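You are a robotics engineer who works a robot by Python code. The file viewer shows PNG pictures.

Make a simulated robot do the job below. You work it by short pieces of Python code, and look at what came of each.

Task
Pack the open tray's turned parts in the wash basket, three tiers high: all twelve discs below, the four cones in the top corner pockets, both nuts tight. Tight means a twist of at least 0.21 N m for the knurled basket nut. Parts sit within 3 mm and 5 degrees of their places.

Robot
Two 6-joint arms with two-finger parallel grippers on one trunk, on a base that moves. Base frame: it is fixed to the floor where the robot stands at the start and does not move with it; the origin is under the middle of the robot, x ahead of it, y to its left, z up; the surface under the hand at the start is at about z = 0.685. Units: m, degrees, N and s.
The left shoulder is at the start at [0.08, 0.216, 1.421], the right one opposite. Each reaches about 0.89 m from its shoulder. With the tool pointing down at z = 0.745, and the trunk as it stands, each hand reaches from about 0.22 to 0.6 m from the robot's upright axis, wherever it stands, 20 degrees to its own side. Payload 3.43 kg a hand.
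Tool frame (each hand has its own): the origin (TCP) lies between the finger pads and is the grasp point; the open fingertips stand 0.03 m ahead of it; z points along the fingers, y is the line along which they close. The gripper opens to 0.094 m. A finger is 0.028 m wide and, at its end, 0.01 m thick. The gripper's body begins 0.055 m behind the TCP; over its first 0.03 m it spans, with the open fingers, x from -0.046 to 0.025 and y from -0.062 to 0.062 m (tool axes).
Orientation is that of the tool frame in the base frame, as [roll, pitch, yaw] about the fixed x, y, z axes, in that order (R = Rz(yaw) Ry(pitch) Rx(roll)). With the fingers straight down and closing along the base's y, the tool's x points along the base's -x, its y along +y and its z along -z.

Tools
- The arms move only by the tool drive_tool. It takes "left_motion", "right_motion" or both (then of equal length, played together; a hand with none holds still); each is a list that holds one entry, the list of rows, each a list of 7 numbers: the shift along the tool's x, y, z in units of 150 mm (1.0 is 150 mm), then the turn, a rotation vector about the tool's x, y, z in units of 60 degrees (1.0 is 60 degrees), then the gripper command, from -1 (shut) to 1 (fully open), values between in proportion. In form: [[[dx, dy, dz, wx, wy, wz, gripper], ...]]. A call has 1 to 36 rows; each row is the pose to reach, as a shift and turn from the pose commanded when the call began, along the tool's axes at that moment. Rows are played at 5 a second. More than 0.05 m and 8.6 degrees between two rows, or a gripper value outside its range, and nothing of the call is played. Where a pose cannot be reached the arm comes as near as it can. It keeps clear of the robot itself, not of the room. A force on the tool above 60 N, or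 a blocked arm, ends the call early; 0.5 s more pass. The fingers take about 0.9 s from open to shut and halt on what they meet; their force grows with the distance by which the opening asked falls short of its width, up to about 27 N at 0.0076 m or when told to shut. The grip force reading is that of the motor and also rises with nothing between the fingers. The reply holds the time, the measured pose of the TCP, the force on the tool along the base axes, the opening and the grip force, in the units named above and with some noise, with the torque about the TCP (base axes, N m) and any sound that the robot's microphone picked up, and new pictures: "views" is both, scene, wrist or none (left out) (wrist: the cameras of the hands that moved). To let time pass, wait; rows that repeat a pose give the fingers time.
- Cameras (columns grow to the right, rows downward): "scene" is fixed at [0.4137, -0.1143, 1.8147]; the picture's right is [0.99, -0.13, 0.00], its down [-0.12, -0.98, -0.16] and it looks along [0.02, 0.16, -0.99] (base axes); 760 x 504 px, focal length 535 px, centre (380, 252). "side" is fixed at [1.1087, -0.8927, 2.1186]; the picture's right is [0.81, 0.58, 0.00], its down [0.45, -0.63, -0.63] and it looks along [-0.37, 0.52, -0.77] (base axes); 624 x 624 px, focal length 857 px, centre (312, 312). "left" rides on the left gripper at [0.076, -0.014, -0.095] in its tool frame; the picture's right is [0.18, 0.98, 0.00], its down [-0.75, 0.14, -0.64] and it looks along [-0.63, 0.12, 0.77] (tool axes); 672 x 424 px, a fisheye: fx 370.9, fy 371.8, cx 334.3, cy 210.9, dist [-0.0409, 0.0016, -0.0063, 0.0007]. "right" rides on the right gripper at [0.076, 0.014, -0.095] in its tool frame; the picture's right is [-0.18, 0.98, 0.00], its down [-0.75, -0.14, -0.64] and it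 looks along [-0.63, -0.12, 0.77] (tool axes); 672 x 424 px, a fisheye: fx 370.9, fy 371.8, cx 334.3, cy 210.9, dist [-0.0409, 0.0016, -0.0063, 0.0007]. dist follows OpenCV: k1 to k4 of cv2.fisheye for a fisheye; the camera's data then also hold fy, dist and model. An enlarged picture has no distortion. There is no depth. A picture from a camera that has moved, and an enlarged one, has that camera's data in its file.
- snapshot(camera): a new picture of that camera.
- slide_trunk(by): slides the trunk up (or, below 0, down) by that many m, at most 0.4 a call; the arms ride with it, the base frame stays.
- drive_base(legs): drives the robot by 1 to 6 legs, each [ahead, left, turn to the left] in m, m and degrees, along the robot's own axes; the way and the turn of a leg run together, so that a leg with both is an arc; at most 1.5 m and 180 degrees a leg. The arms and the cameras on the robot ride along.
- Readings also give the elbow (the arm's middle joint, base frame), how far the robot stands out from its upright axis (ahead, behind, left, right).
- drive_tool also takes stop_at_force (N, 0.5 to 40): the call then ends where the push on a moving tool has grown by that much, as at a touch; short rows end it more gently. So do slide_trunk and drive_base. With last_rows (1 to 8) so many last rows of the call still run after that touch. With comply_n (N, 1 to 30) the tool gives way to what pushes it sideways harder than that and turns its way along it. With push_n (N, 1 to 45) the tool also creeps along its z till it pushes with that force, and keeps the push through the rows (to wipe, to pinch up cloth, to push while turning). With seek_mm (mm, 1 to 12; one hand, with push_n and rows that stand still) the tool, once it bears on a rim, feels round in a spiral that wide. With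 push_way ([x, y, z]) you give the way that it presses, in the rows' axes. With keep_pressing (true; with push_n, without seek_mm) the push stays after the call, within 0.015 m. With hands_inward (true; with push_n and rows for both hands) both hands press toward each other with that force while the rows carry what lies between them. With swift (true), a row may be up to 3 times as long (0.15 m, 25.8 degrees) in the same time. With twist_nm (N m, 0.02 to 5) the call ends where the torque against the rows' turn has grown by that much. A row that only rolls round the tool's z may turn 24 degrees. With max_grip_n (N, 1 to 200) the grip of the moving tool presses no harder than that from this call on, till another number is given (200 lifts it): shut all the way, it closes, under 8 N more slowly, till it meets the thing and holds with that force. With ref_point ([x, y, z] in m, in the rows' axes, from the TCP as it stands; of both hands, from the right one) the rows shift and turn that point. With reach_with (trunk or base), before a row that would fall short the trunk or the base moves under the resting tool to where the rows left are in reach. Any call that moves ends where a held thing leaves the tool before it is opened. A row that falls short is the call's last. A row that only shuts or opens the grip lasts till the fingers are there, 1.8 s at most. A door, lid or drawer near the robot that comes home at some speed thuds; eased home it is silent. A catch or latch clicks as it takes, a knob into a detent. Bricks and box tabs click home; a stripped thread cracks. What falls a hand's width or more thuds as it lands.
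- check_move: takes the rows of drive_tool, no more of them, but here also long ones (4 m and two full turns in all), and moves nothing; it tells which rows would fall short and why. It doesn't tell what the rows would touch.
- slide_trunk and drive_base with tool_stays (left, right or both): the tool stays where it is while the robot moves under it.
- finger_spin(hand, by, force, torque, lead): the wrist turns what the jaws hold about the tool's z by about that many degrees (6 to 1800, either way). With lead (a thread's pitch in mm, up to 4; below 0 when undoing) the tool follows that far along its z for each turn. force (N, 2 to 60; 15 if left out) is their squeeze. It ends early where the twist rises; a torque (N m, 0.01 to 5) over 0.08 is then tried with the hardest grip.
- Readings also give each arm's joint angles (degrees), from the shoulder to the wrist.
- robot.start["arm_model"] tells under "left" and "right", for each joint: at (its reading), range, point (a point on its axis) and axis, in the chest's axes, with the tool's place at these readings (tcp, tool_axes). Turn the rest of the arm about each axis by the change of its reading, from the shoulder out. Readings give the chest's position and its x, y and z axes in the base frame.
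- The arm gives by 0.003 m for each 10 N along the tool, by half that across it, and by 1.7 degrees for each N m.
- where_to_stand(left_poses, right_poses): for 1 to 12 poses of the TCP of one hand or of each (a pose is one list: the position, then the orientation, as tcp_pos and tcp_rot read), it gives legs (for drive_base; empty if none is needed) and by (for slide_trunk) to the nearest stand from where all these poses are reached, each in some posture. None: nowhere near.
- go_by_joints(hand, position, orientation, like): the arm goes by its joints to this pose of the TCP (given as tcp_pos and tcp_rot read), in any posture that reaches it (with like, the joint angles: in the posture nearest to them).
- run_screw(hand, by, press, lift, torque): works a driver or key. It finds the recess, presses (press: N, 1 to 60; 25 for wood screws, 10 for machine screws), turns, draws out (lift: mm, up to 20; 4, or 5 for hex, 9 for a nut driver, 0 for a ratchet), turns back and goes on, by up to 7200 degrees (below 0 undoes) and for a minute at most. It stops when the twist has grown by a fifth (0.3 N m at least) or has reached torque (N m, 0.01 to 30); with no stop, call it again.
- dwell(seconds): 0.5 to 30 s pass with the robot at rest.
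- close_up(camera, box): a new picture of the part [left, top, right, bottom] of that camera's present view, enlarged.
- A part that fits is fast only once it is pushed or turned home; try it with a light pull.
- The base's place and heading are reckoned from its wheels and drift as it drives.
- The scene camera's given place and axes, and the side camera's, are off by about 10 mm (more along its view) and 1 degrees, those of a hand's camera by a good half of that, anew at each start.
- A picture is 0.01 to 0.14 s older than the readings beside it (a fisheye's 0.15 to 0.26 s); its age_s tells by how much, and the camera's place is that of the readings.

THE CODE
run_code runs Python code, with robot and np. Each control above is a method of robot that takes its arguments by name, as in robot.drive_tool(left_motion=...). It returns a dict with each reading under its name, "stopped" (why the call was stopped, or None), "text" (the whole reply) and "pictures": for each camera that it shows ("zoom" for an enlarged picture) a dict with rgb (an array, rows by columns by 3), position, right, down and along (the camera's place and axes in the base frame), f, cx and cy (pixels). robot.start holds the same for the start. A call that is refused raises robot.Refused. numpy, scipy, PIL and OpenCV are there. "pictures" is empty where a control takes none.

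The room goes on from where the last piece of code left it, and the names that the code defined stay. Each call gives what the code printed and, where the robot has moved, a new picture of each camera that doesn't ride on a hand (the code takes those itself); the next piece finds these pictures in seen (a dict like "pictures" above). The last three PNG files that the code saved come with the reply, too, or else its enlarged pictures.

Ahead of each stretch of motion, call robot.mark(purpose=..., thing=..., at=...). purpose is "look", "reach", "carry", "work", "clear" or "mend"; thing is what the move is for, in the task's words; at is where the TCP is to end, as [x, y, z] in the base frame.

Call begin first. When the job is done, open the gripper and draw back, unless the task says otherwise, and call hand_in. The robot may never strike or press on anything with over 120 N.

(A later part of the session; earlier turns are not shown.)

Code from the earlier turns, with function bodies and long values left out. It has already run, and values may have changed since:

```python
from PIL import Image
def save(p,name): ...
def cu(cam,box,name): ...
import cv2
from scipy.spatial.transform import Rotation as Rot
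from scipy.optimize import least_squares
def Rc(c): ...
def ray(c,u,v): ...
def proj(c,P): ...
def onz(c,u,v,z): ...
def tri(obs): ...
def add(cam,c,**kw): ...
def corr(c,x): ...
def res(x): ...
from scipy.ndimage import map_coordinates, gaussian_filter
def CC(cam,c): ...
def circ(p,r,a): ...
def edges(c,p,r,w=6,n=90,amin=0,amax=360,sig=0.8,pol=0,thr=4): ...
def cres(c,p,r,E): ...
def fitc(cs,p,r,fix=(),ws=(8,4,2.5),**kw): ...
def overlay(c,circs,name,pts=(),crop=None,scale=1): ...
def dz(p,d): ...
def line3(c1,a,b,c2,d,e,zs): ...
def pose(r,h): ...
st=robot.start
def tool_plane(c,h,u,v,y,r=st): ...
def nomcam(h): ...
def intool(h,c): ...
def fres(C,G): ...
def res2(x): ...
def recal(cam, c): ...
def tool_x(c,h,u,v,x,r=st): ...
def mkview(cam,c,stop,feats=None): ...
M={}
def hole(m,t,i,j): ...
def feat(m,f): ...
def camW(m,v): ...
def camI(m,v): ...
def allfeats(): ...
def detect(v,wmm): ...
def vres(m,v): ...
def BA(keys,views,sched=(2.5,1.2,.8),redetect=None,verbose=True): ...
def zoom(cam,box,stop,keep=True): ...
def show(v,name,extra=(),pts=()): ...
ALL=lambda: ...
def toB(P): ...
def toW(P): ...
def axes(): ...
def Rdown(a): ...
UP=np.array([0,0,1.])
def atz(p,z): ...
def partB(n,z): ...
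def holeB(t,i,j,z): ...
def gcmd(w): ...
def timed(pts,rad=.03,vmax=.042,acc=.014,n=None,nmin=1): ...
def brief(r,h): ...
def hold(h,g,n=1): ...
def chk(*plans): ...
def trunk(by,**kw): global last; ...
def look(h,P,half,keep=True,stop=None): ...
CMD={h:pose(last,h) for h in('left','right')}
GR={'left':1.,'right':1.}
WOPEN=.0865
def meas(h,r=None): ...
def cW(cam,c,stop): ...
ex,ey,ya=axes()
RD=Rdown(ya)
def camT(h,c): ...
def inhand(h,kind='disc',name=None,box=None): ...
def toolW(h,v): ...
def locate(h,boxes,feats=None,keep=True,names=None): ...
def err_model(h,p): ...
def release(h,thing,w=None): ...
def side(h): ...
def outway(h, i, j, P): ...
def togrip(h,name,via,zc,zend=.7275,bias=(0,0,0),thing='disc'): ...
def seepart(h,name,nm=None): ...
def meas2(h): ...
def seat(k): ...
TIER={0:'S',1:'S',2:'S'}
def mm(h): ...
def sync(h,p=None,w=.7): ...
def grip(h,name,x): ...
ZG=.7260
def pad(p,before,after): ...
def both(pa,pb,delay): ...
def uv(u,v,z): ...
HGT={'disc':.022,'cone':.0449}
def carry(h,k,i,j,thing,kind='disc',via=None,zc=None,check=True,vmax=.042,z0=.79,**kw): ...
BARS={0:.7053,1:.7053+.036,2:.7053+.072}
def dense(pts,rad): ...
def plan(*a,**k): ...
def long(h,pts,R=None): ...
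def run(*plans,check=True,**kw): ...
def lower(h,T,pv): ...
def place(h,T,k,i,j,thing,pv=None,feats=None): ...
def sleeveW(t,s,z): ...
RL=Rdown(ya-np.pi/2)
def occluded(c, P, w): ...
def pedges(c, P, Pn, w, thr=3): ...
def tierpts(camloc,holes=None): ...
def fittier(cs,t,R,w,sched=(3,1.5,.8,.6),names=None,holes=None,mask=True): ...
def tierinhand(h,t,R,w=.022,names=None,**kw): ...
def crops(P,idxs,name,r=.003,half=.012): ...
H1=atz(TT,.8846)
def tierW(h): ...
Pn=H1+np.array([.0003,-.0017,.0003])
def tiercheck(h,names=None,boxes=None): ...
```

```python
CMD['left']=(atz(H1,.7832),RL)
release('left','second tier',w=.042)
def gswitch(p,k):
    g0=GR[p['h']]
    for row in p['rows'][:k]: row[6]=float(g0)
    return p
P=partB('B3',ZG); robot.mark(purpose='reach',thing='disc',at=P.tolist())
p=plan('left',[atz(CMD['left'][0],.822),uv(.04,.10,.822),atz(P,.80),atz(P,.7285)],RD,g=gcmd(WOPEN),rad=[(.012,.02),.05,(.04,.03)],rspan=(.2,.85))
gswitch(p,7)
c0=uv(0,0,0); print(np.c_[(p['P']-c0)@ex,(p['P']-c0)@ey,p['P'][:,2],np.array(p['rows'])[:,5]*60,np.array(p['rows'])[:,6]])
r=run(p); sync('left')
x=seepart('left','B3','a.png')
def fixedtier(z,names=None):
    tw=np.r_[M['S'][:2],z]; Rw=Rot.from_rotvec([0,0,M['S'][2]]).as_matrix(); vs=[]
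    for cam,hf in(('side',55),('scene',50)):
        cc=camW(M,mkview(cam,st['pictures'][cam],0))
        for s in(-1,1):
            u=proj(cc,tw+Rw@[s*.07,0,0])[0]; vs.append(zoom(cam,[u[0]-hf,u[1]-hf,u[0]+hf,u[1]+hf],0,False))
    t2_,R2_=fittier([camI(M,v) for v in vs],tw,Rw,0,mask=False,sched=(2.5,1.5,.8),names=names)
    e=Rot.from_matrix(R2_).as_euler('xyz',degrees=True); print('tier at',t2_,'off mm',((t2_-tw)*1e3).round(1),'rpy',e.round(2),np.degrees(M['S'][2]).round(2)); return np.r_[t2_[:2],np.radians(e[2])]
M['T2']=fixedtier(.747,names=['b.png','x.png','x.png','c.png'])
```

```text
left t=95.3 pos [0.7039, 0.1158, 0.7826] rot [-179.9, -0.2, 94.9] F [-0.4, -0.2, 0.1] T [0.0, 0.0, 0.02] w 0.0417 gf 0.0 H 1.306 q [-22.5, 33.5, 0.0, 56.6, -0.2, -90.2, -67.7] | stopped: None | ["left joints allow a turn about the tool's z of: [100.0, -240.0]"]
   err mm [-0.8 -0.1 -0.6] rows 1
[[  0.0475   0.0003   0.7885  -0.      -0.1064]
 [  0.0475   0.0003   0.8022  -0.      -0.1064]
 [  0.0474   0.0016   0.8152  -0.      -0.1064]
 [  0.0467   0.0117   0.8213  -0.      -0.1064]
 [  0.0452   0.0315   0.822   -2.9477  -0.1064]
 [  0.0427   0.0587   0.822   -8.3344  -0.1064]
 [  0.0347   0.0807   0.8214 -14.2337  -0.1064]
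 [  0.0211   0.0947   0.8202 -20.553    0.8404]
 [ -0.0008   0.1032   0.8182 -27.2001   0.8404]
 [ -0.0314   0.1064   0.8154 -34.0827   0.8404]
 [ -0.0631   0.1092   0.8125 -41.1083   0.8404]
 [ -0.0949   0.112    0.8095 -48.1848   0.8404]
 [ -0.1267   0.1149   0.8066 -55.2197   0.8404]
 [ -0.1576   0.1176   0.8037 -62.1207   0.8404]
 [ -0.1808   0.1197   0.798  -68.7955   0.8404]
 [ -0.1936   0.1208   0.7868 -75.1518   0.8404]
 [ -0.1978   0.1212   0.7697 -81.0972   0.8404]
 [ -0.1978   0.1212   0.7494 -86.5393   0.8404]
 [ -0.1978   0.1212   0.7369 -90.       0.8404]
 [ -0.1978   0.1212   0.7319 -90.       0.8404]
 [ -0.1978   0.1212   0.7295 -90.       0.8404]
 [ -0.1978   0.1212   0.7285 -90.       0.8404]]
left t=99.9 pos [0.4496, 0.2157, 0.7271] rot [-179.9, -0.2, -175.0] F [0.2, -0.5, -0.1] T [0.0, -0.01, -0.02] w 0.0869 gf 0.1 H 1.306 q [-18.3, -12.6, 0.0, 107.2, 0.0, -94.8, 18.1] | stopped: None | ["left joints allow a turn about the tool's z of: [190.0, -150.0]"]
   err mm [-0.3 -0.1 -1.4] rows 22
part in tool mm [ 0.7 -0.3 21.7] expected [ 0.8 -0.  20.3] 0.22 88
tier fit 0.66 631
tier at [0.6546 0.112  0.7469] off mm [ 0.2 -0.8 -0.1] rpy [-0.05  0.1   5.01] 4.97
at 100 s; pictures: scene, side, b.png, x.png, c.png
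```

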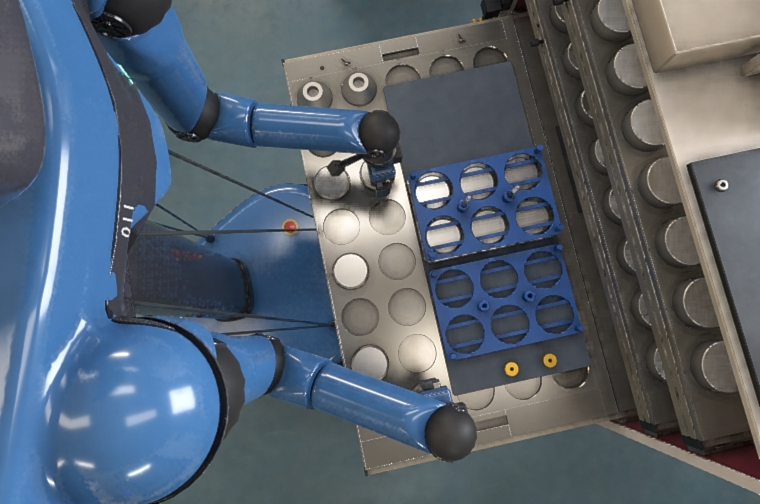

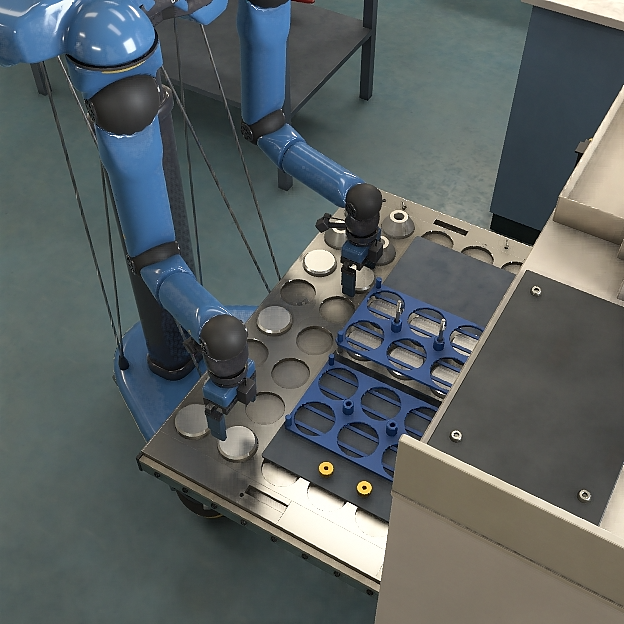

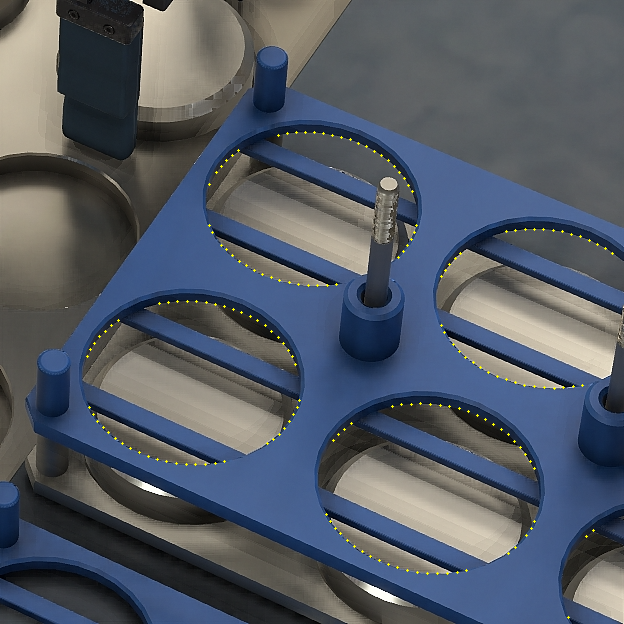

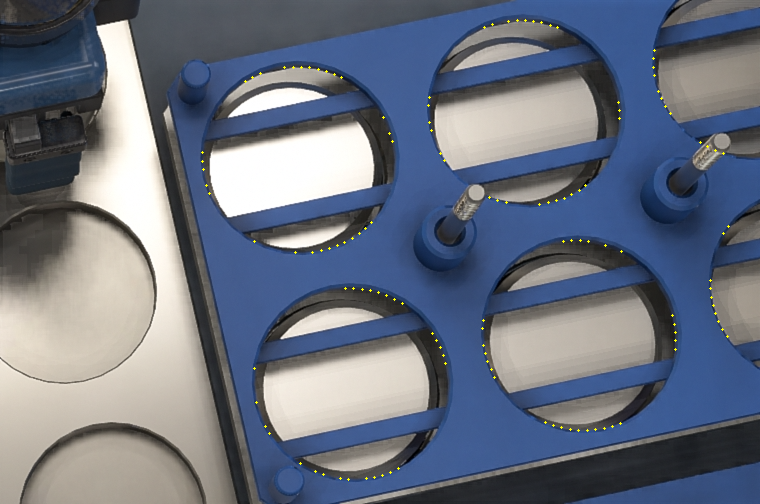

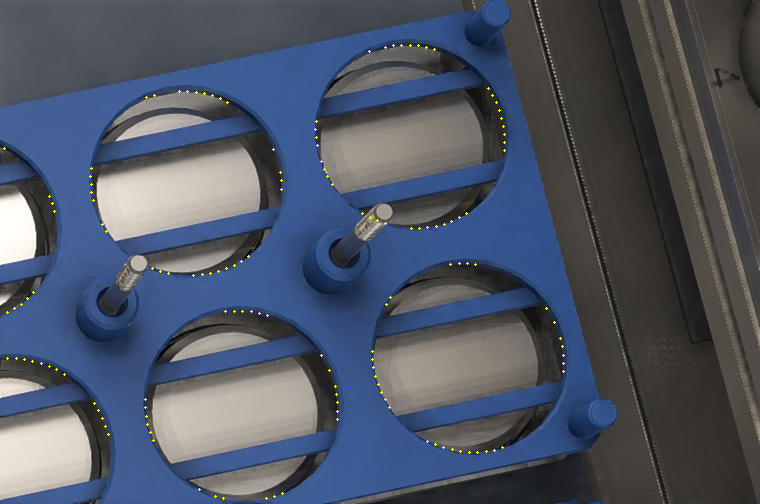

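```python
src7='''
PLATE={1:.7469}; BARS[1]=.7469-.0056; TIER[1]='T2'; FULL={1:set(),2:set()}
def hit_part(c,P,o,kind):
    # rays from the camera to P that pass through the held part (tool frame)
    a=c['position']; d=P-a; occ=np.zeros(len(P),bool); H=HGT[kind]
    for dzz in np.linspace(0,H,8):
        r=.0395 if kind=='disc' else min(.0395,.0225+dzz*.017/.027)
        t=(o[2]+dzz-a[2])/d[:,2]; q=a+d*t[:,None]; occ|=(np.hypot(q[:,0]-o[0],q[:,1]-o[1])<r)&(t<1)
    return occ
RB={'right':[[220,0,450,200],[410,0,620,200]],'left':[[230,0,460,200],[60,0,270,200]]}
def relfit(h,k,o,kind='disc',names=None,w=.075):
    cs=[camT(h,robot.close_up(camera=h,box=b)['pictures']['zoom']) for b in RB[h]]
    p=mm(h); Rt=meas2(h)[1]; tn=TIER[k]
    t0=Rt.T@(toB(np.r_[M[tn][:2],PLATE[k]])-p); R=Rt.T@Rot.from_rotvec([0,0,M[tn][2]-M['drift'][2]]).as_matrix(); t=t0.copy()
    holes=[(i,j) for i in(-1,0,1) for j in(-1,1) if (i,j) not in FULL[k]]
    for wm in(2.5,1.5,.8,.6):
        D=[]
        for c in cs:
            P,Pn=tierpts(R.T@(c['position']-t),holes); Q=P@R.T+t
            kk=~occluded(c,Q,w)&~hit_part(c,Q,o,kind)
            E=pedges(c,Q[kk],Pn[kk]@R.T+t,wm); D.append((c,P[kk][E[:,0].astype(int)],E))
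        def f(x): return np.r_[np.concatenate([np.sum((proj(c,P@R.T+x)-E[:,1:3])*E[:,3:5],1)/np.hypot(.4,.15*E[:,5]) for c,P,E in D if len(E)]),(x-t0)/.0015]
        s=least_squares(f,t,loss='cauchy',f_scale=max(1,wm),x_scale=1e-3); t=s.x
    pv=p+Rt@(t0-t); print('relfit',round(np.median(np.abs(s.fun)),2),len(s.fun),'vis-meas mm',((pv-p)*1e3).round(1))
    if names:
        for (c,P,E),nm in zip(D,names):
            im=c['rgb'].copy()
            for q in proj(c,P@R.T+t): cv2.circle(im,(int(round(q[0])),int(round(q[1]))),1,(255,255,0),-1)
            Image.fromarray(im).save(nm)
    return pv
def place2(h,T,k,i,j,thing,pv):
    place(h,T,k,i,j,thing,pv=pv); FULL[k].add((i,j))
'''
exec(src7)
assert x[2]<.024
grip('left','B3',x)
T=carry('left',1,1,1,'disc to the far left pocket of the second tier',via=[uv(-.13,.108,.827),uv(.083,.09,.827)],z0=.815)
o,e,c=inhand('left'); pv=relfit('left',1,o,names=['a.png','b.png']); print(pv,T)
```

```text
left t=101.8 pos [0.4485, 0.2158, 0.7254] rot [180.0, -0.2, -175.0] F [-0.5, 1.1, 3.7] T [-0.02, 0.06, 0.0] w 0.0747 gf 27.0 H 1.306 q [-18.6, -12.7, 0.0, 106.9, 0.0, -94.4, 18.4] | stopped: None | ["left joints allow a turn about the tool's z of: [190.0, -150.0]"]
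   err mm [-1.6  0.3 -0.1] rows 2
in hand mm [-0.8 -0.  18.1] 0.21 90
left t=105.5 pos [0.7461, 0.1668, 0.7953] rot [179.9, 0.2, -175.1] F [-0.5, -0.2, -3.0] T [-0.01, -0.03, 0.02] w 0.0747 gf 27.0 H 1.305 q [-16.5, 39.7, 0.0, 47.6, 0.0, -87.2, 16.2] | stopped: None | ["left joints allow a turn about the tool's z of: [180.0, -150.0]"]
   err mm [-1.3  0.4 -0.1] rows 17
in hand mm [-0.8 -0.  18.1] 0.21 85
relfit 0.97 57 vis-meas mm [ 2.2 -2.8 -6.2]
[0.7489 0.1636 0.7886] [0.7474 0.1664 0.7814]
at 106 s; pictures: scene, side, a.png, b.png
```

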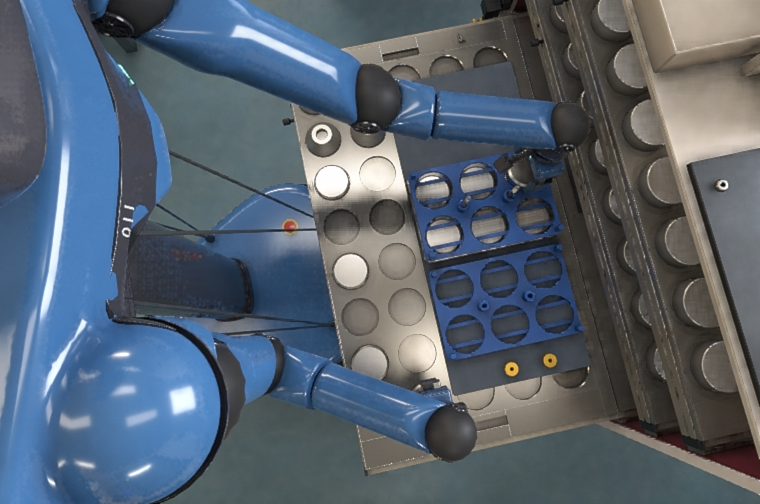

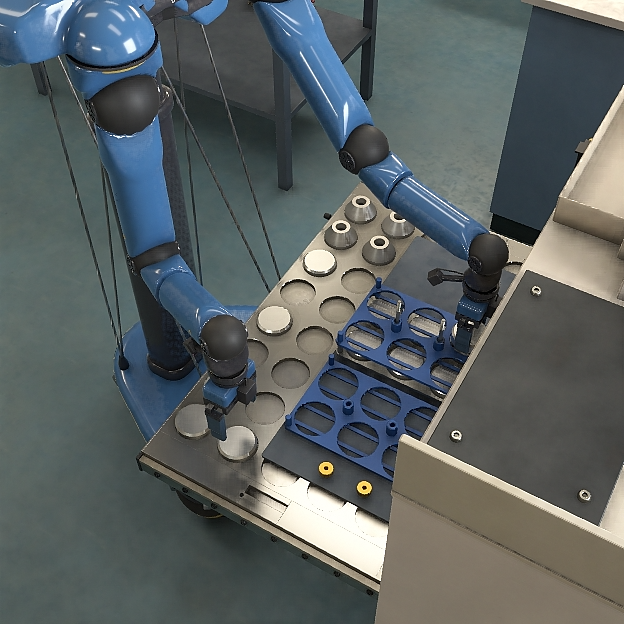

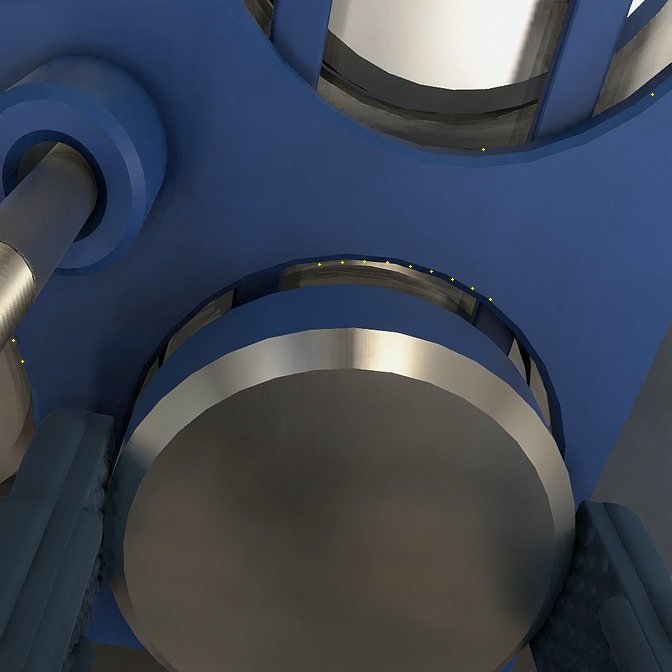

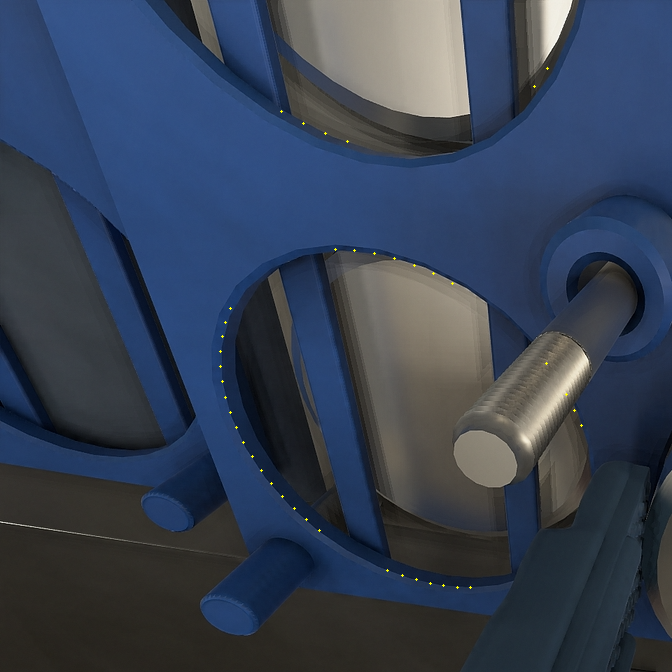

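```python
def pedges(c,P,Pn,w,thr=.04):
    if '_b' not in c:
        g=gaussian_filter(c['rgb'].astype(np.float32),(.8,.8,0)); c['_b']=(g[...,2]-g[...,0])/(g[...,2]+g[...,0]+8)
    g=c['_b']; u=proj(c,P); t=proj(c,Pn)-u; t/=np.linalg.norm(t,axis=1)[:,None]; nn=np.c_[-t[:,1],t[:,0]]  # outward from the hole
    ppm=c['f']/((P-c['position'])@c['along'])/1000; H,W=g.shape[:2]; out=[]
    for i in range(len(P)):
        if ppm[i]<=0 or ppm[i]>30: continue
        ww=max(w*ppm[i],2.5); s=np.arange(-ww,ww+.01,.25); q=u[i]+s[:,None]*nn[i]
        if q.min()<2 or q[:,0].max()>W-3 or q[:,1].max()>H-3: continue
        v=map_coordinates(g,[q[:,1],q[:,0]],order=1); m=v[4:]-v[:-4]; j=np.argmax(m)
        if m[j]<thr or j==0 or j==len(m)-1: continue
        lo=max(j-4,0);hi=min(j+5,len(m)); wt=np.clip(m[lo:hi]-.6*m[j],0,None); sj=(s[2:-2][lo:hi]*wt).sum()/wt.sum()
        out.append(np.r_[i,u[i]+sj*nn[i],nn[i],ppm[i]])
    return np.array(out).reshape(-1,6)
print(fixedtier(.747))
pv=relfit('left',1,o,names=['a.png','b.png']); print(pv,T,mm('left'))
```

```text
tier fit 0.88 638
tier at [0.6546 0.1121 0.7469] off mm [ 0.2 -0.7 -0.1] rpy [0.06 0.25 5.02] 4.97
[0.6546 0.1121 0.0876]
relfit 0.68 62 vis-meas mm [ 0.  -1.2  0.9]
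[0.7468 0.1653 0.7956] [0.7474 0.1664 0.7814] [0.7467 0.1665 0.7947]
at 106 s; pictures: a.png, b.png
```

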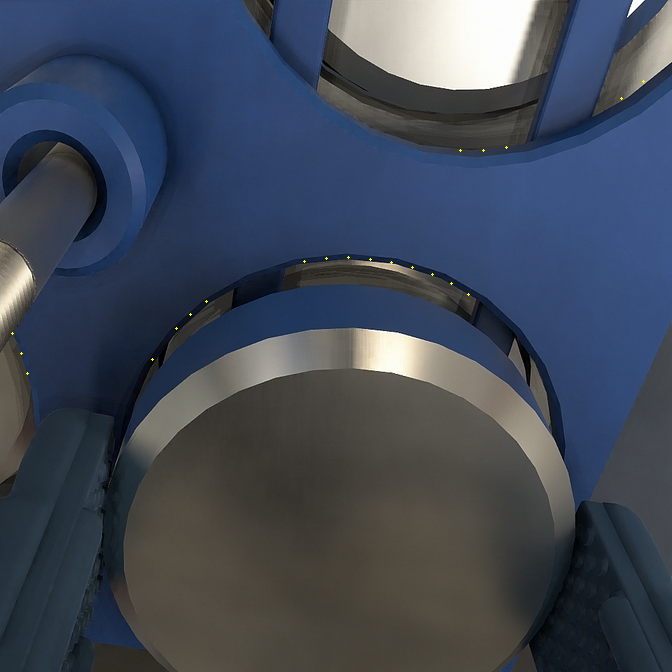

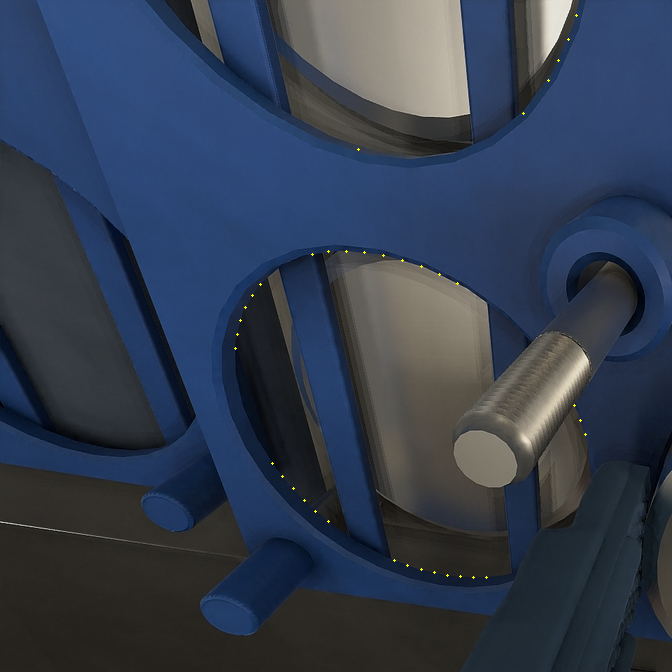

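```python
place2('left',T,1,1,1,'disc in the far left pocket',.75*pv+.25*mm('left'))
togrip('left','A3',[uv(.083,.09,.818),uv(-.13,.108,.818)],.818,zend=.7285)
x=seepart('left','A3','a.png'); assert x[2]<.024
grip('left','A3',x)
T=carry('left',1,0,1,'disc to the middle left pocket of the second tier',via=[uv(-.15,.108,.827),uv(-.012,.09,.827)],z0=.805)
o,e,c=inhand('left'); pv=relfit('left',1,o,names=['a.png','b.png']); print(pv,T)
```

```text
left t=106.9 pos [0.7472, 0.168, 0.7834] rot [179.9, 0.0, -175.1] F [0.6, -0.5, 2.9] T [0.02, 0.18, 0.02] w 0.0747 gf 26.8 H 1.306 q [-16.3, 40.7, 0.0, 43.5, -0.1, -84.2, 16.1] | stopped: None | ["left joints allow a turn about the tool's z of: [180.0, -150.0]"]
   err mm [-0.2  1.6  3. ] rows 6
seat dz mm 1.0 xy [-0.9  0.7]
left t=108.3 pos [0.7475, 0.1679, 0.7831] rot [179.9, -0.1, -175.1] F [-0.4, -0.6, -0.3] T [0.0, -0.04, -0.02] w 0.0868 gf 0.0 H 1.306 q [-16.3, 40.8, 0.0, 43.3, -0.1, -84.2, 16.1] | stopped: None | ["left joints allow a turn about the tool's z of: [180.0, -150.0]"]
   err mm [0.1 1.5 2.7] rows 1
left t=112.5 pos [0.3506, 0.2068, 0.7257] rot [179.9, -0.1, -175.1] F [-1.0, -1.4, 0.5] T [0.0, -0.01, 0.03] w 0.0868 gf 0.0 H 1.306 q [-28.3, -27.2, 0.0, 117.4, 0.0, -90.4, 28.1] | stopped: None | ["left joints allow a turn about the tool's z of: [200.0, -140.0]"]
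   err mm [ 0.3  0.3 -2.8] rows 19
part in tool mm [ 0.8  0.  19.7] expected [ 0.7  0.2 19.1] 0.18 88
left t=113.7 pos [0.3507, 0.2062, 0.7248] rot [-180.0, -0.1, -175.2] F [0.2, -0.1, 0.4] T [-0.03, -0.05, -0.04] w 0.0750 gf 26.9 H 1.306 q [-28.7, -27.3, 0.0, 117.4, 0.0, -90.2, 28.4] | stopped: None | ["left joints allow a turn about the tool's z of: [200.0, -140.0]"]
   err mm [ 0.5 -0.1 -0.9] rows 2
in hand mm [-0.8 -0.  17.9] 0.18 89
left t=117.4 pos [0.6512, 0.1574, 0.7942] rot [-180.0, -0.2, -175.2] F [-0.5, 0.1, -3.8] T [0.02, -0.01, -0.03] w 0.0750 gf 27.3 H 1.306 q [-19.6, 21.5, 0.0, 78.3, 0.0, -100.0, 19.3] | stopped: None | ["left joints allow a turn about the tool's z of: [190.0, -150.0]"]
   err mm [-1.5 -0.9 -1. ] rows 17
in hand mm [-0.8 -0.  17.9] 0.17 84
relfit 0.97 70 vis-meas mm [-0.8  0.2  1.8]
[0.6519 0.1575 0.7959] [0.6527 0.1583 0.7812]
at 117 s; pictures: scene, side, a.png, b.png
```

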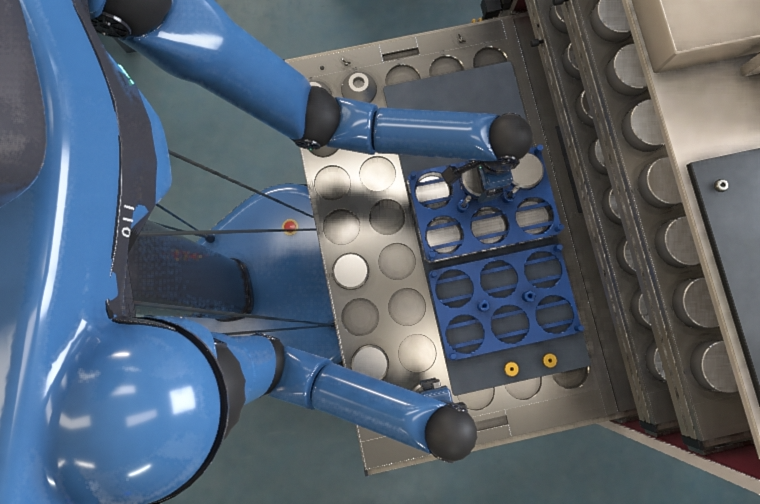

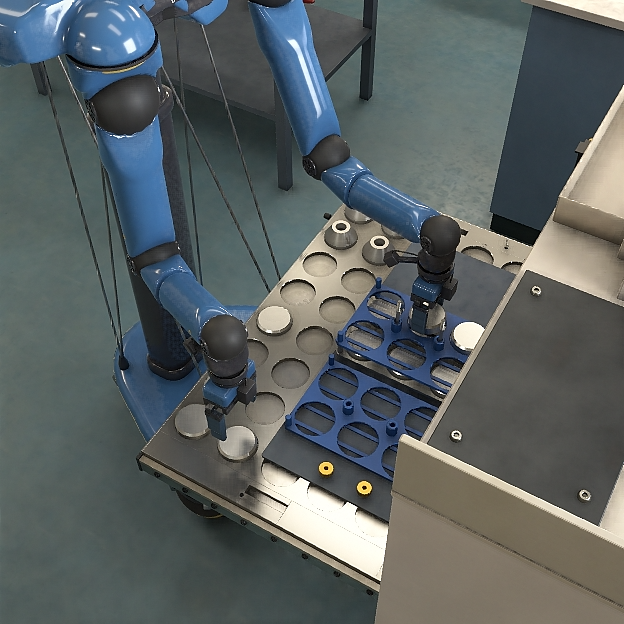

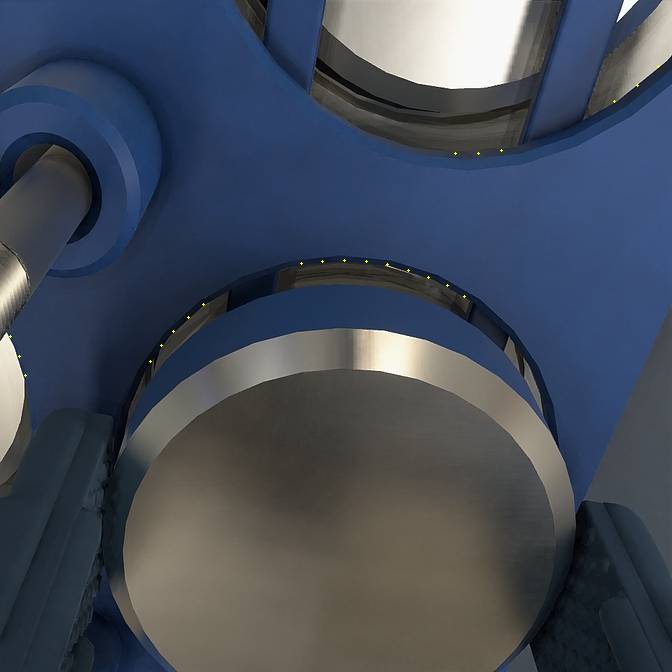

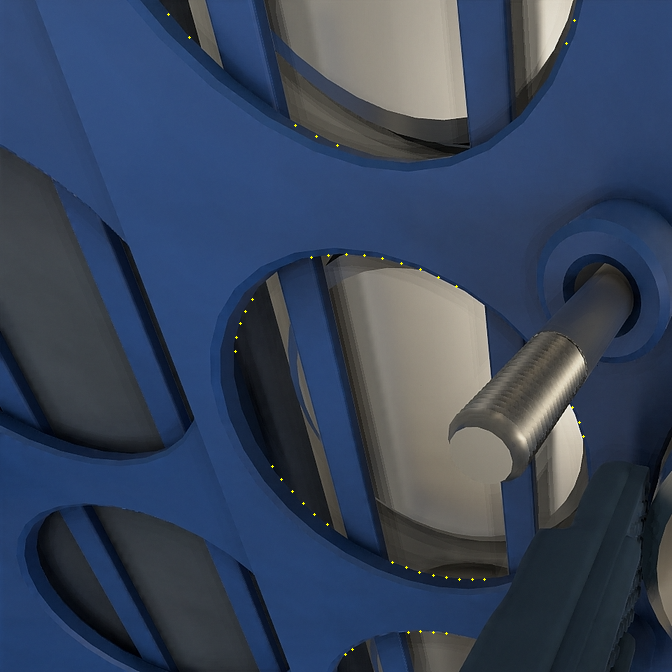

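```python
place2('left',T,1,0,1,'disc in the middle left pocket',.6*pv+.4*mm('left'))
sync('right',w=.6)
pl=plan('left',[atz(CMD['left'][0],.818),uv(-.012,.095,.818),partB('A2',.80)],RD,rad=[(.012,.025),.04])
pr=plan('right',[partB('B8',.76),partB('B8',.7285)],RD,rad=.01)
pl,pr=both(pl,pr,max(0,len(pl['rows'])-len(pr['rows'])-2))
robot.mark(purpose='reach',thing='disc',at=partB('B8',ZG).tolist())
r=run(pl,pr); sync('left'); sync('right')
x=seepart('right','B8','a.png')
def discs_fixed(tn,z,cells,names=None,r=.034):
    vs=[]
    for (i,j) in cells:
        P=np.r_[hole(M,tn,i,j),z]; cs=[]
        for cam,hf in(('side',30),('scene',26)):
            cc=camW(M,mkview(cam,st['pictures'][cam],0)); u=proj(cc,P)[0]
            cs.append(camI(M,zoom(cam,[u[0]-hf,u[1]-hf,u[0]+hf,u[1]+hf],0,False)))
        xx,e,n=fitc(cs,P,r,fix='r',ws=(12,6,3),thr=2); print((i,j),'off mm',((xx[:3]-P)*1e3).round(1),round(e,2),n)
        for c in cs:
            overlay(c,[(xx[:3],r)],'x.png'); im=np.array(Image.open('x.png')); H,W=im.shape[:2]; vs.append(cv2.resize(im[:,(W-H)//2:(W+H)//2],(400,400),interpolation=cv2.INTER_AREA))
    if names: Image.fromarray(np.vstack([np.hstack(vs[0::2]),np.hstack(vs[1::2])])).save(names)
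discs_fixed('T2',.7633,[(0,1),(1,1)],'b.png')
```

```text
left t=118.9 pos [0.6516, 0.1579, 0.7808] rot [-180.0, -0.2, -175.2] F [0.3, 0.1, 0.7] T [-0.07, 0.16, 0.01] w 0.0750 gf 27.2 H 1.306 q [-19.5, 21.5, 0.0, 75.8, 0.0, -97.5, 19.2] | stopped: None | ["left joints allow a turn about the tool's z of: [190.0, -150.0]"]
   err mm [-1.1 -0.4  0.6] rows 6
seat dz mm 0.2 xy [-0.3 -0.5]
left t=119.7 pos [0.6535, 0.1582, 0.7796] rot [-180.0, -0.2, -175.2] F [-0.9, 0.4, -0.8] T [-0.05, -0.01, 0.01] w 0.0869 gf 0.1 H 1.306 q [-19.5, 21.6, 0.0, 75.5, 0.0, -97.3, 19.2] | stopped: None | ["left joints allow a turn about the tool's z of: [190.0, -150.0]"]
   err mm [ 0.8 -0.1 -0.6] rows 1
left t=123.2 pos [0.342, 0.3043, 0.7998] rot [-180.0, -0.2, -175.2] F [0.5, 0.4, -0.7] T [0.05, -0.03, -0.04] w 0.0869 gf 0.1 H 1.306 q [3.4, -31.4, 0.0, 132.9, -0.1, -101.7, -3.7] | stopped: None | ["left joints allow a turn about the tool's z of: [160.0, -170.0]", "right joints allow a turn about the tool's z of: [200.0, -140.0]"]
   err mm [-0.1 -0.3 -0.2] rows 15
right t=123.2 pos [0.4914, -0.274, 0.7296] rot [180.0, -0.1, -174.9] F [-0.7, -0.5, 0.3] T [-0.02, 0.0, 0.01] w 0.0864 gf 0.0 H 1.306 q [29.7, -9.1, 0.0, 104.4, -0.1, -95.3, -29.6] | stopped: None | ["left joints allow a turn about the tool's z of: [160.0, -170.0]", "right joints allow a turn about the tool's z of: [200.0, -140.0]"]
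   err mm [-0.3 -1.2  1.1] rows 15
part in tool mm [-1.2  2.  21.9] expected [-0.6  1.1 21.3] 0.21 90
(0, 1) off mm [ 0.3 -0.8  0.6] 0.31 173
(1, 1) off mm [-0.1 -0.2  0.6] 0.44 158
at 123 s; pictures: scene, side, a.png, x.png, b.png
```

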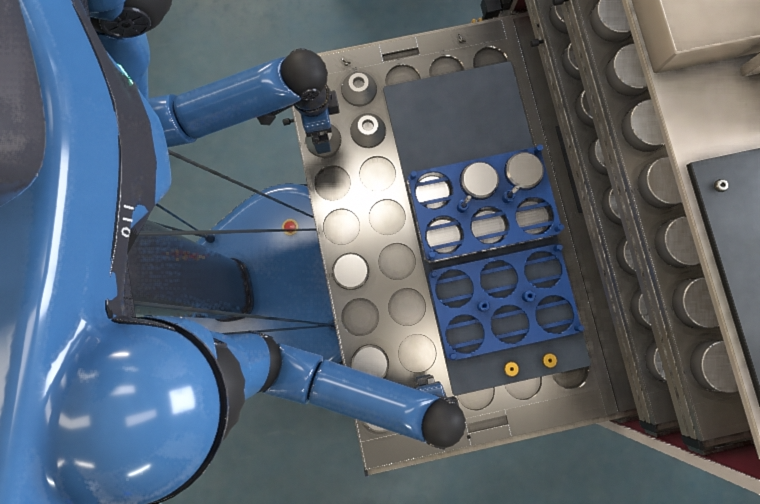

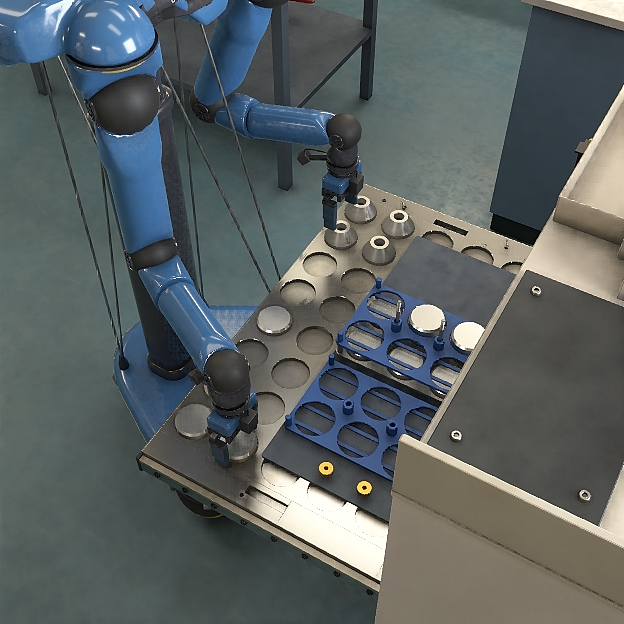

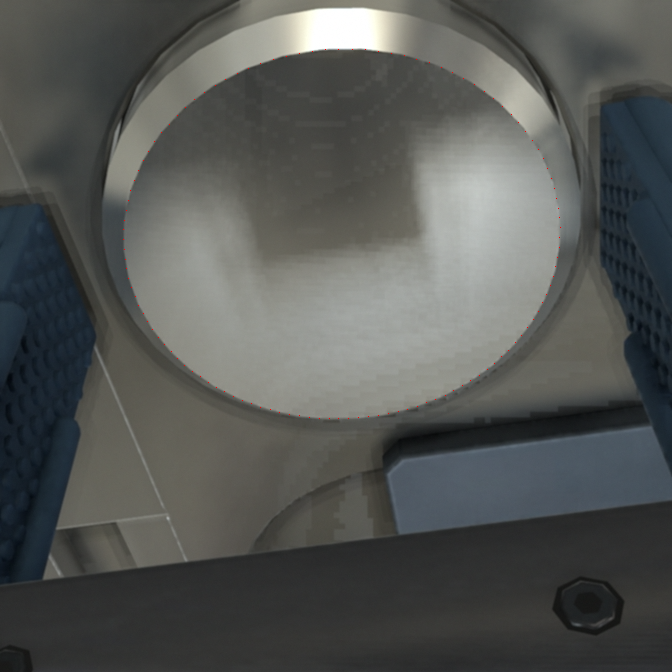

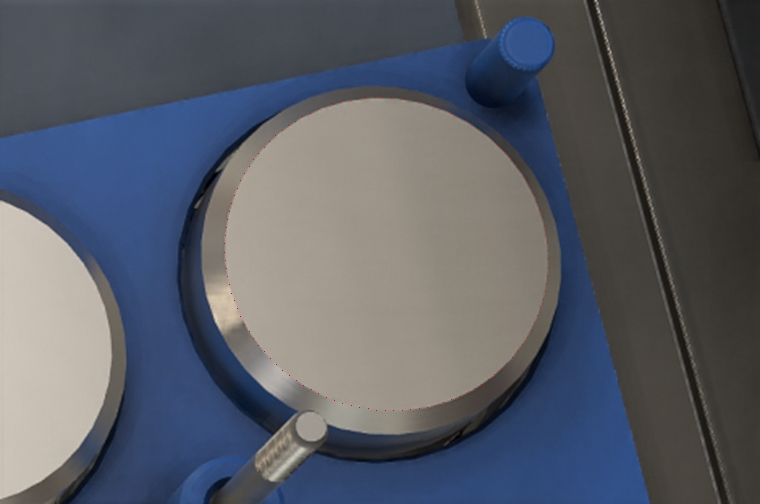

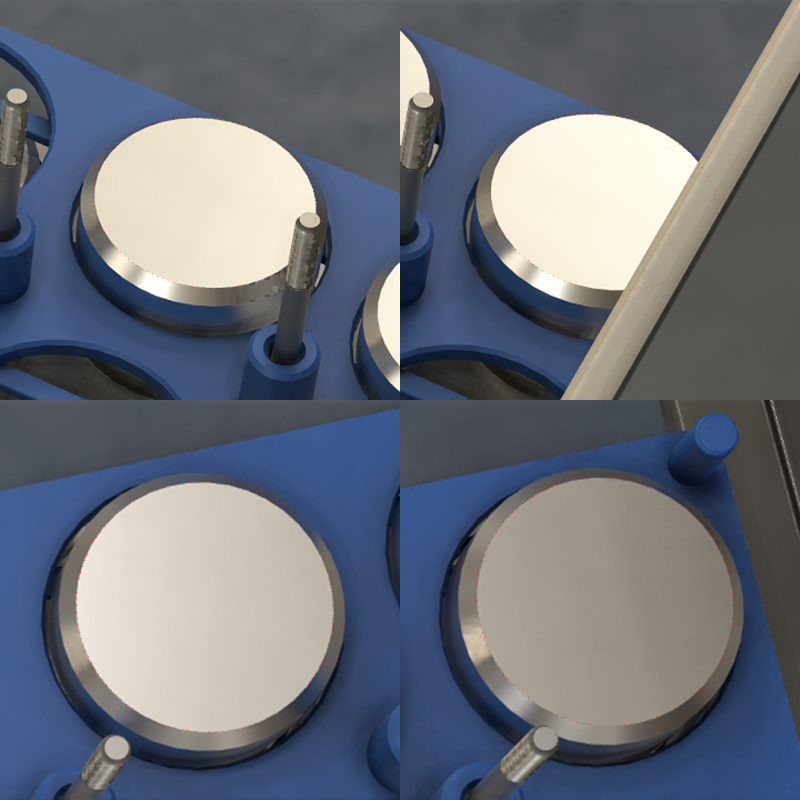

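```python
BARS[1]=.7469-.0052
grip('right','B8',x)
T=carry('right',1,1,-1,'disc to the far right pocket of the second tier',z0=.815)
o,e,c=inhand('right'); pv=relfit('right',1,o,names=['a.png','b.png']); print(pv,T)
for n in('A5','A7','A8'): print(n,end=' '); long('right',[partB(n,.80),partB(n,.77),partB(n,.726)])
```

```text
right t=124.5 pos [0.4927, -0.2721, 0.7285] rot [-179.9, -0.1, -175.0] F [-0.6, 0.2, 1.0] T [0.04, 0.0, 0.02] w 0.0750 gf 26.8 H 1.306 q [29.1, -9.0, 0.0, 103.9, -0.1, -94.9, -29.0] | stopped: None | ["right joints allow a turn about the tool's z of: [200.0, -140.0]"]
   err mm [ 0.5 -0.2  2.1] rows 2
in hand mm [ 0.9 -0.1 19.9] 0.19 90
right t=128.8 pos [0.7575, 0.0741, 0.7973] rot [-179.9, -0.1, -175.0] F [-0.1, 0.0, -3.1] T [0.02, 0.02, 0.01] w 0.0750 gf 26.8 H 1.306 q [-17.6, 41.7, 0.0, 44.5, -0.1, -86.3, 17.7] | stopped: None | ["right joints allow a turn about the tool's z of: [150.0, -190.0]"]
   err mm [ 0.4  2.1 -0.3] rows 20
in hand mm [ 0.8 -0.1 19.9] 0.21 86
relfit 0.31 20 vis-meas mm [ 0.1 -1.1  1.2]
[0.758  0.0734 0.7979] [0.7571 0.072  0.7836]
A5 right every row is in reach
A7 right every row is in reach
A8 right right hand would fall short: row 1, 2, 3 (row 1: the arm would meet the robot's body; short by 0.055 m and 0.0 degrees; the last pose is in reach with the trunk moved by 0.2 m; with reach_with the robot looks for a place from which the rows are in reach)
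at 129 s; pictures: scene, side, a.png, b.png
```

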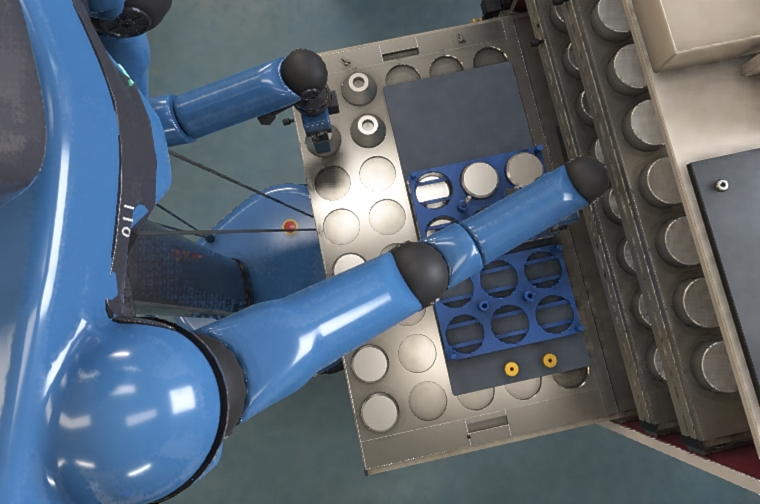

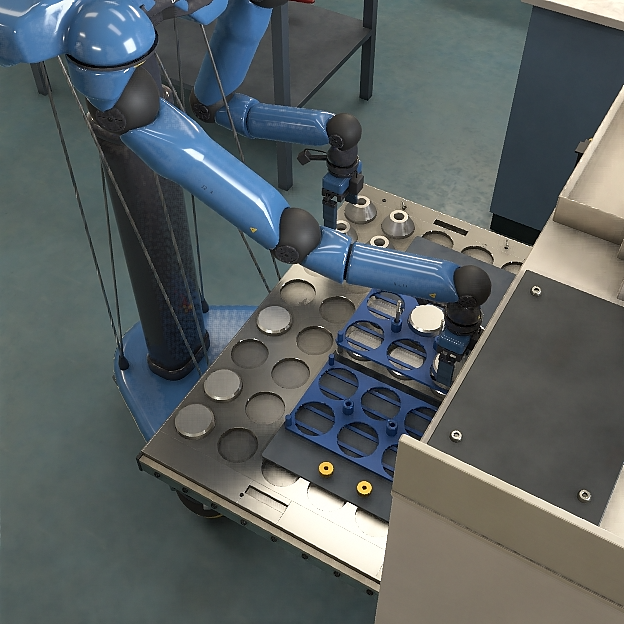

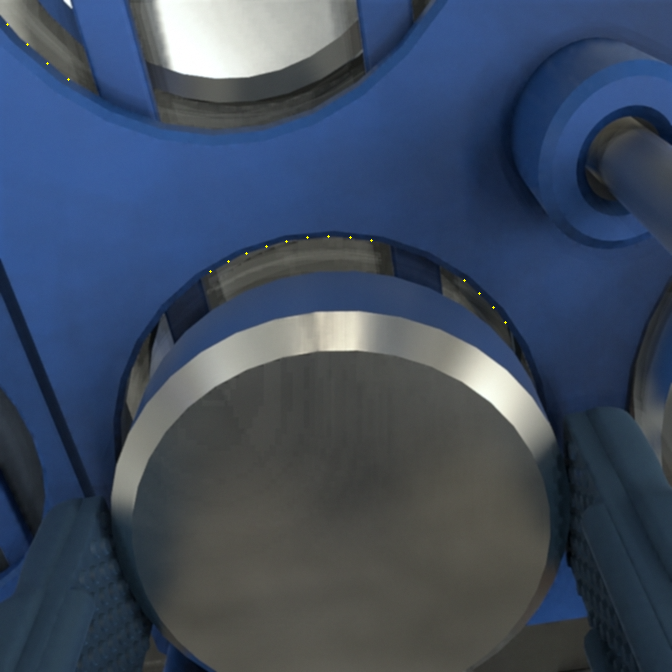

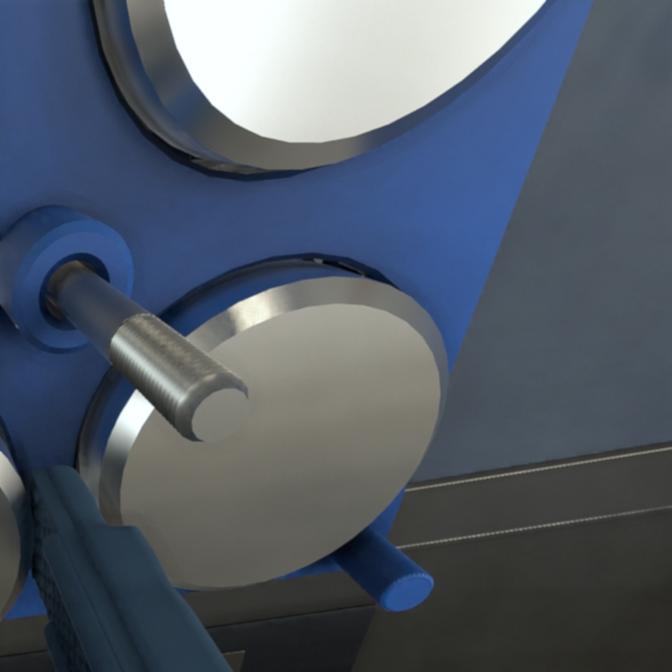

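```python
place2('right',T,1,1,-1,'disc in the far right pocket',.6*pv+.4*mm('right'))
P=holeB('T2',1,-1,.818)
togrip('right','A7',outway('right',1,-1,P)+[uv(-.17,-.2,.818)],.818,zend=.7285)
x=seepart('right','A7','a.png'); assert x[2]<.024
grip('right','A7',x)
T=carry('right',1,0,-1,'disc to the middle right pocket of the second tier',z0=.79,via=[uv(-.16,-.17,.827),uv(-.012,-.09,.827)])
o,e,c=inhand('right'); pv=relfit('right',1,o,names=['a.png','b.png']); print(pv,T)
```

```text
right t=130.3 pos [0.7567, 0.0722, 0.7835] rot [-179.9, -0.2, -175.0] F [0.4, -0.5, -0.3] T [0.01, 0.06, 0.02] w 0.0750 gf 26.7 H 1.306 q [-17.5, 42.2, 0.0, 41.1, -0.1, -83.5, 17.6] | stopped: None | ["right joints allow a turn about the tool's z of: [150.0, -190.0]"]
   err mm [-0.4  0.2  0.9] rows 6
seat dz mm -0.4 xy [-0.5  0.7]
right t=131.1 pos [0.7566, 0.0744, 0.7831] rot [-179.9, -0.2, -174.9] F [0.5, -0.6, -0.4] T [0.01, 0.04, 0.0] w 0.0864 gf 0.1 H 1.306 q [-17.5, 42.2, 0.0, 40.9, 0.0, -83.3, 17.6] | stopped: None | ["right joints allow a turn about the tool's z of: [150.0, -190.0]"]
   err mm [-0.5  2.4  0.5] rows 1
Traceback (most recent call last):
  File "code60", line 4, in <module>
    togrip('right','A7',outway('right',1,-1,P)+[uv(-.17,-.2,.818)],.818,zend=.7285)
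    ~~~~~~^^^^^^^^^^^^^^^^^^^^^^^^^^^^^^^^^^^^^^^^^^^^^^^^^^^^^^^^^^^^^^^^^^^^^^^^^
  File "code41", line 6, in run
    assert t.startswith('every row is in reach'),t
           ~~~~~~~~~~~~^^^^^^^^^^^^^^^^^^^^^^^^^
AssertionError: right hand would fall short: row 17 (row 17: the arm would meet the robot's body; short by 0.011 m and 0.0 degrees; another posture of the arm reaches the last pose; with reach_with the robot looks for a place from which the rows are in reach)
at 131 s; pictures: scene, side
```

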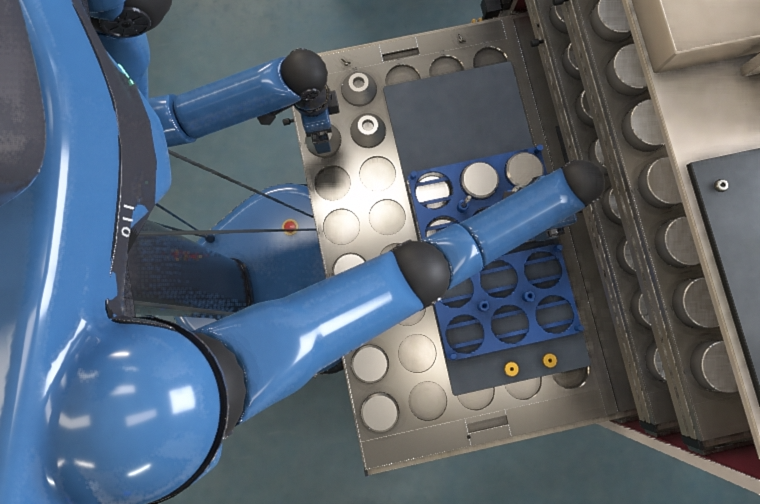

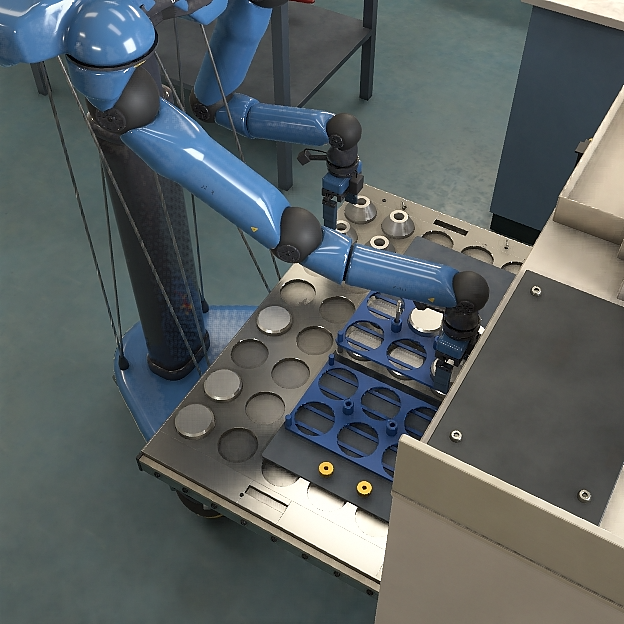

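```python
P=holeB('T2',1,-1,.818)
togrip('right','A5',outway('right',1,-1,P)+[uv(-.16,-.09,.818)],.818,zend=.7285)
x=seepart('right','A5','a.png'); assert x[2]<.024
grip('right','A5',x)
T=carry('right',1,-1,1,'disc to the near left pocket of the second tier',z0=.805,via=[uv(-.2,0.0,.827)])
o,e,c=inhand('right'); pv=relfit('right',1,o,names=['a.png','b.png']); print(pv,T)
def P6(p,R=None): return [*map(float,p),*map(float,Rot.from_matrix(RD if R is None else R).as_euler('xyz',degrees=True))]
for n in('A7','A8'):
    print(n,robot.where_to_stand(right_poses=[P6(partB(n,.726)),P6(partB(n,.76))]))
```

```text
right t=135.2 pos [0.3672, 0.0115, 0.7296] rot [-179.9, -0.1, -174.9] F [0.1, -0.3, 0.4] T [-0.05, -0.02, -0.04] w 0.0864 gf 0.0 H 1.306 q [-42.3, -21.6, 0.0, 114.5, 0.0, -93.0, 42.3] | stopped: None | ["right joints allow a turn about the tool's z of: [130.0, -210.0]"]
   err mm [-0.4 -0.   1.1] rows 19
part in tool mm [ 0.   0.4 22.2] expected [-0.4  0.3 21.6] 0.18 87
right t=136.5 pos [0.3681, 0.0112, 0.7271] rot [-179.9, -0.2, -174.9] F [-1.0, -0.2, 1.3] T [0.02, -0.03, 0.02] w 0.0749 gf 27.3 H 1.306 q [-42.5, -21.7, 0.0, 114.1, 0.0, -92.7, 42.5] | stopped: None | ["right joints allow a turn about the tool's z of: [130.0, -210.0]"]
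   err mm [ 1.  -0.4  0.6] rows 2
in hand mm [-1.  -0.1 19.3] 0.23 87
right t=139.6 pos [0.5575, 0.1517, 0.7958] rot [-179.8, -0.2, -174.9] F [0.8, -0.1, -2.8] T [0.0, -0.02, -0.02] w 0.0749 gf 26.9 H 1.306 q [-36.6, 16.0, 0.0, 86.7, 0.0, -103.0, 36.6] | stopped: None | ["right joints allow a turn about the tool's z of: [130.0, -200.0]"]
   err mm [-0.3  1.5 -1.2] rows 14
in hand mm [-1.  -0.1 19.3] 0.25 83
relfit 0.44 20 vis-meas mm [-0.4 -0.6  1.3]
[0.5575 0.1507 0.7971] [0.5578 0.1502 0.783 ]
A7 {'stopped': None, 'text': 'legs: []\nby: 0.0', 'legs': [], 'by': 0.0, 'pictures': {}}
A8 {'stopped': None, 'text': 'legs: [[-0.075, 0.0, 0.0]]\nby: 0.0', 'legs': [[-0.075, 0.0, 0.0]], 'by': 0.0, 'pictures': {}}
at 140 s; pictures: scene, side, a.png, b.png
```

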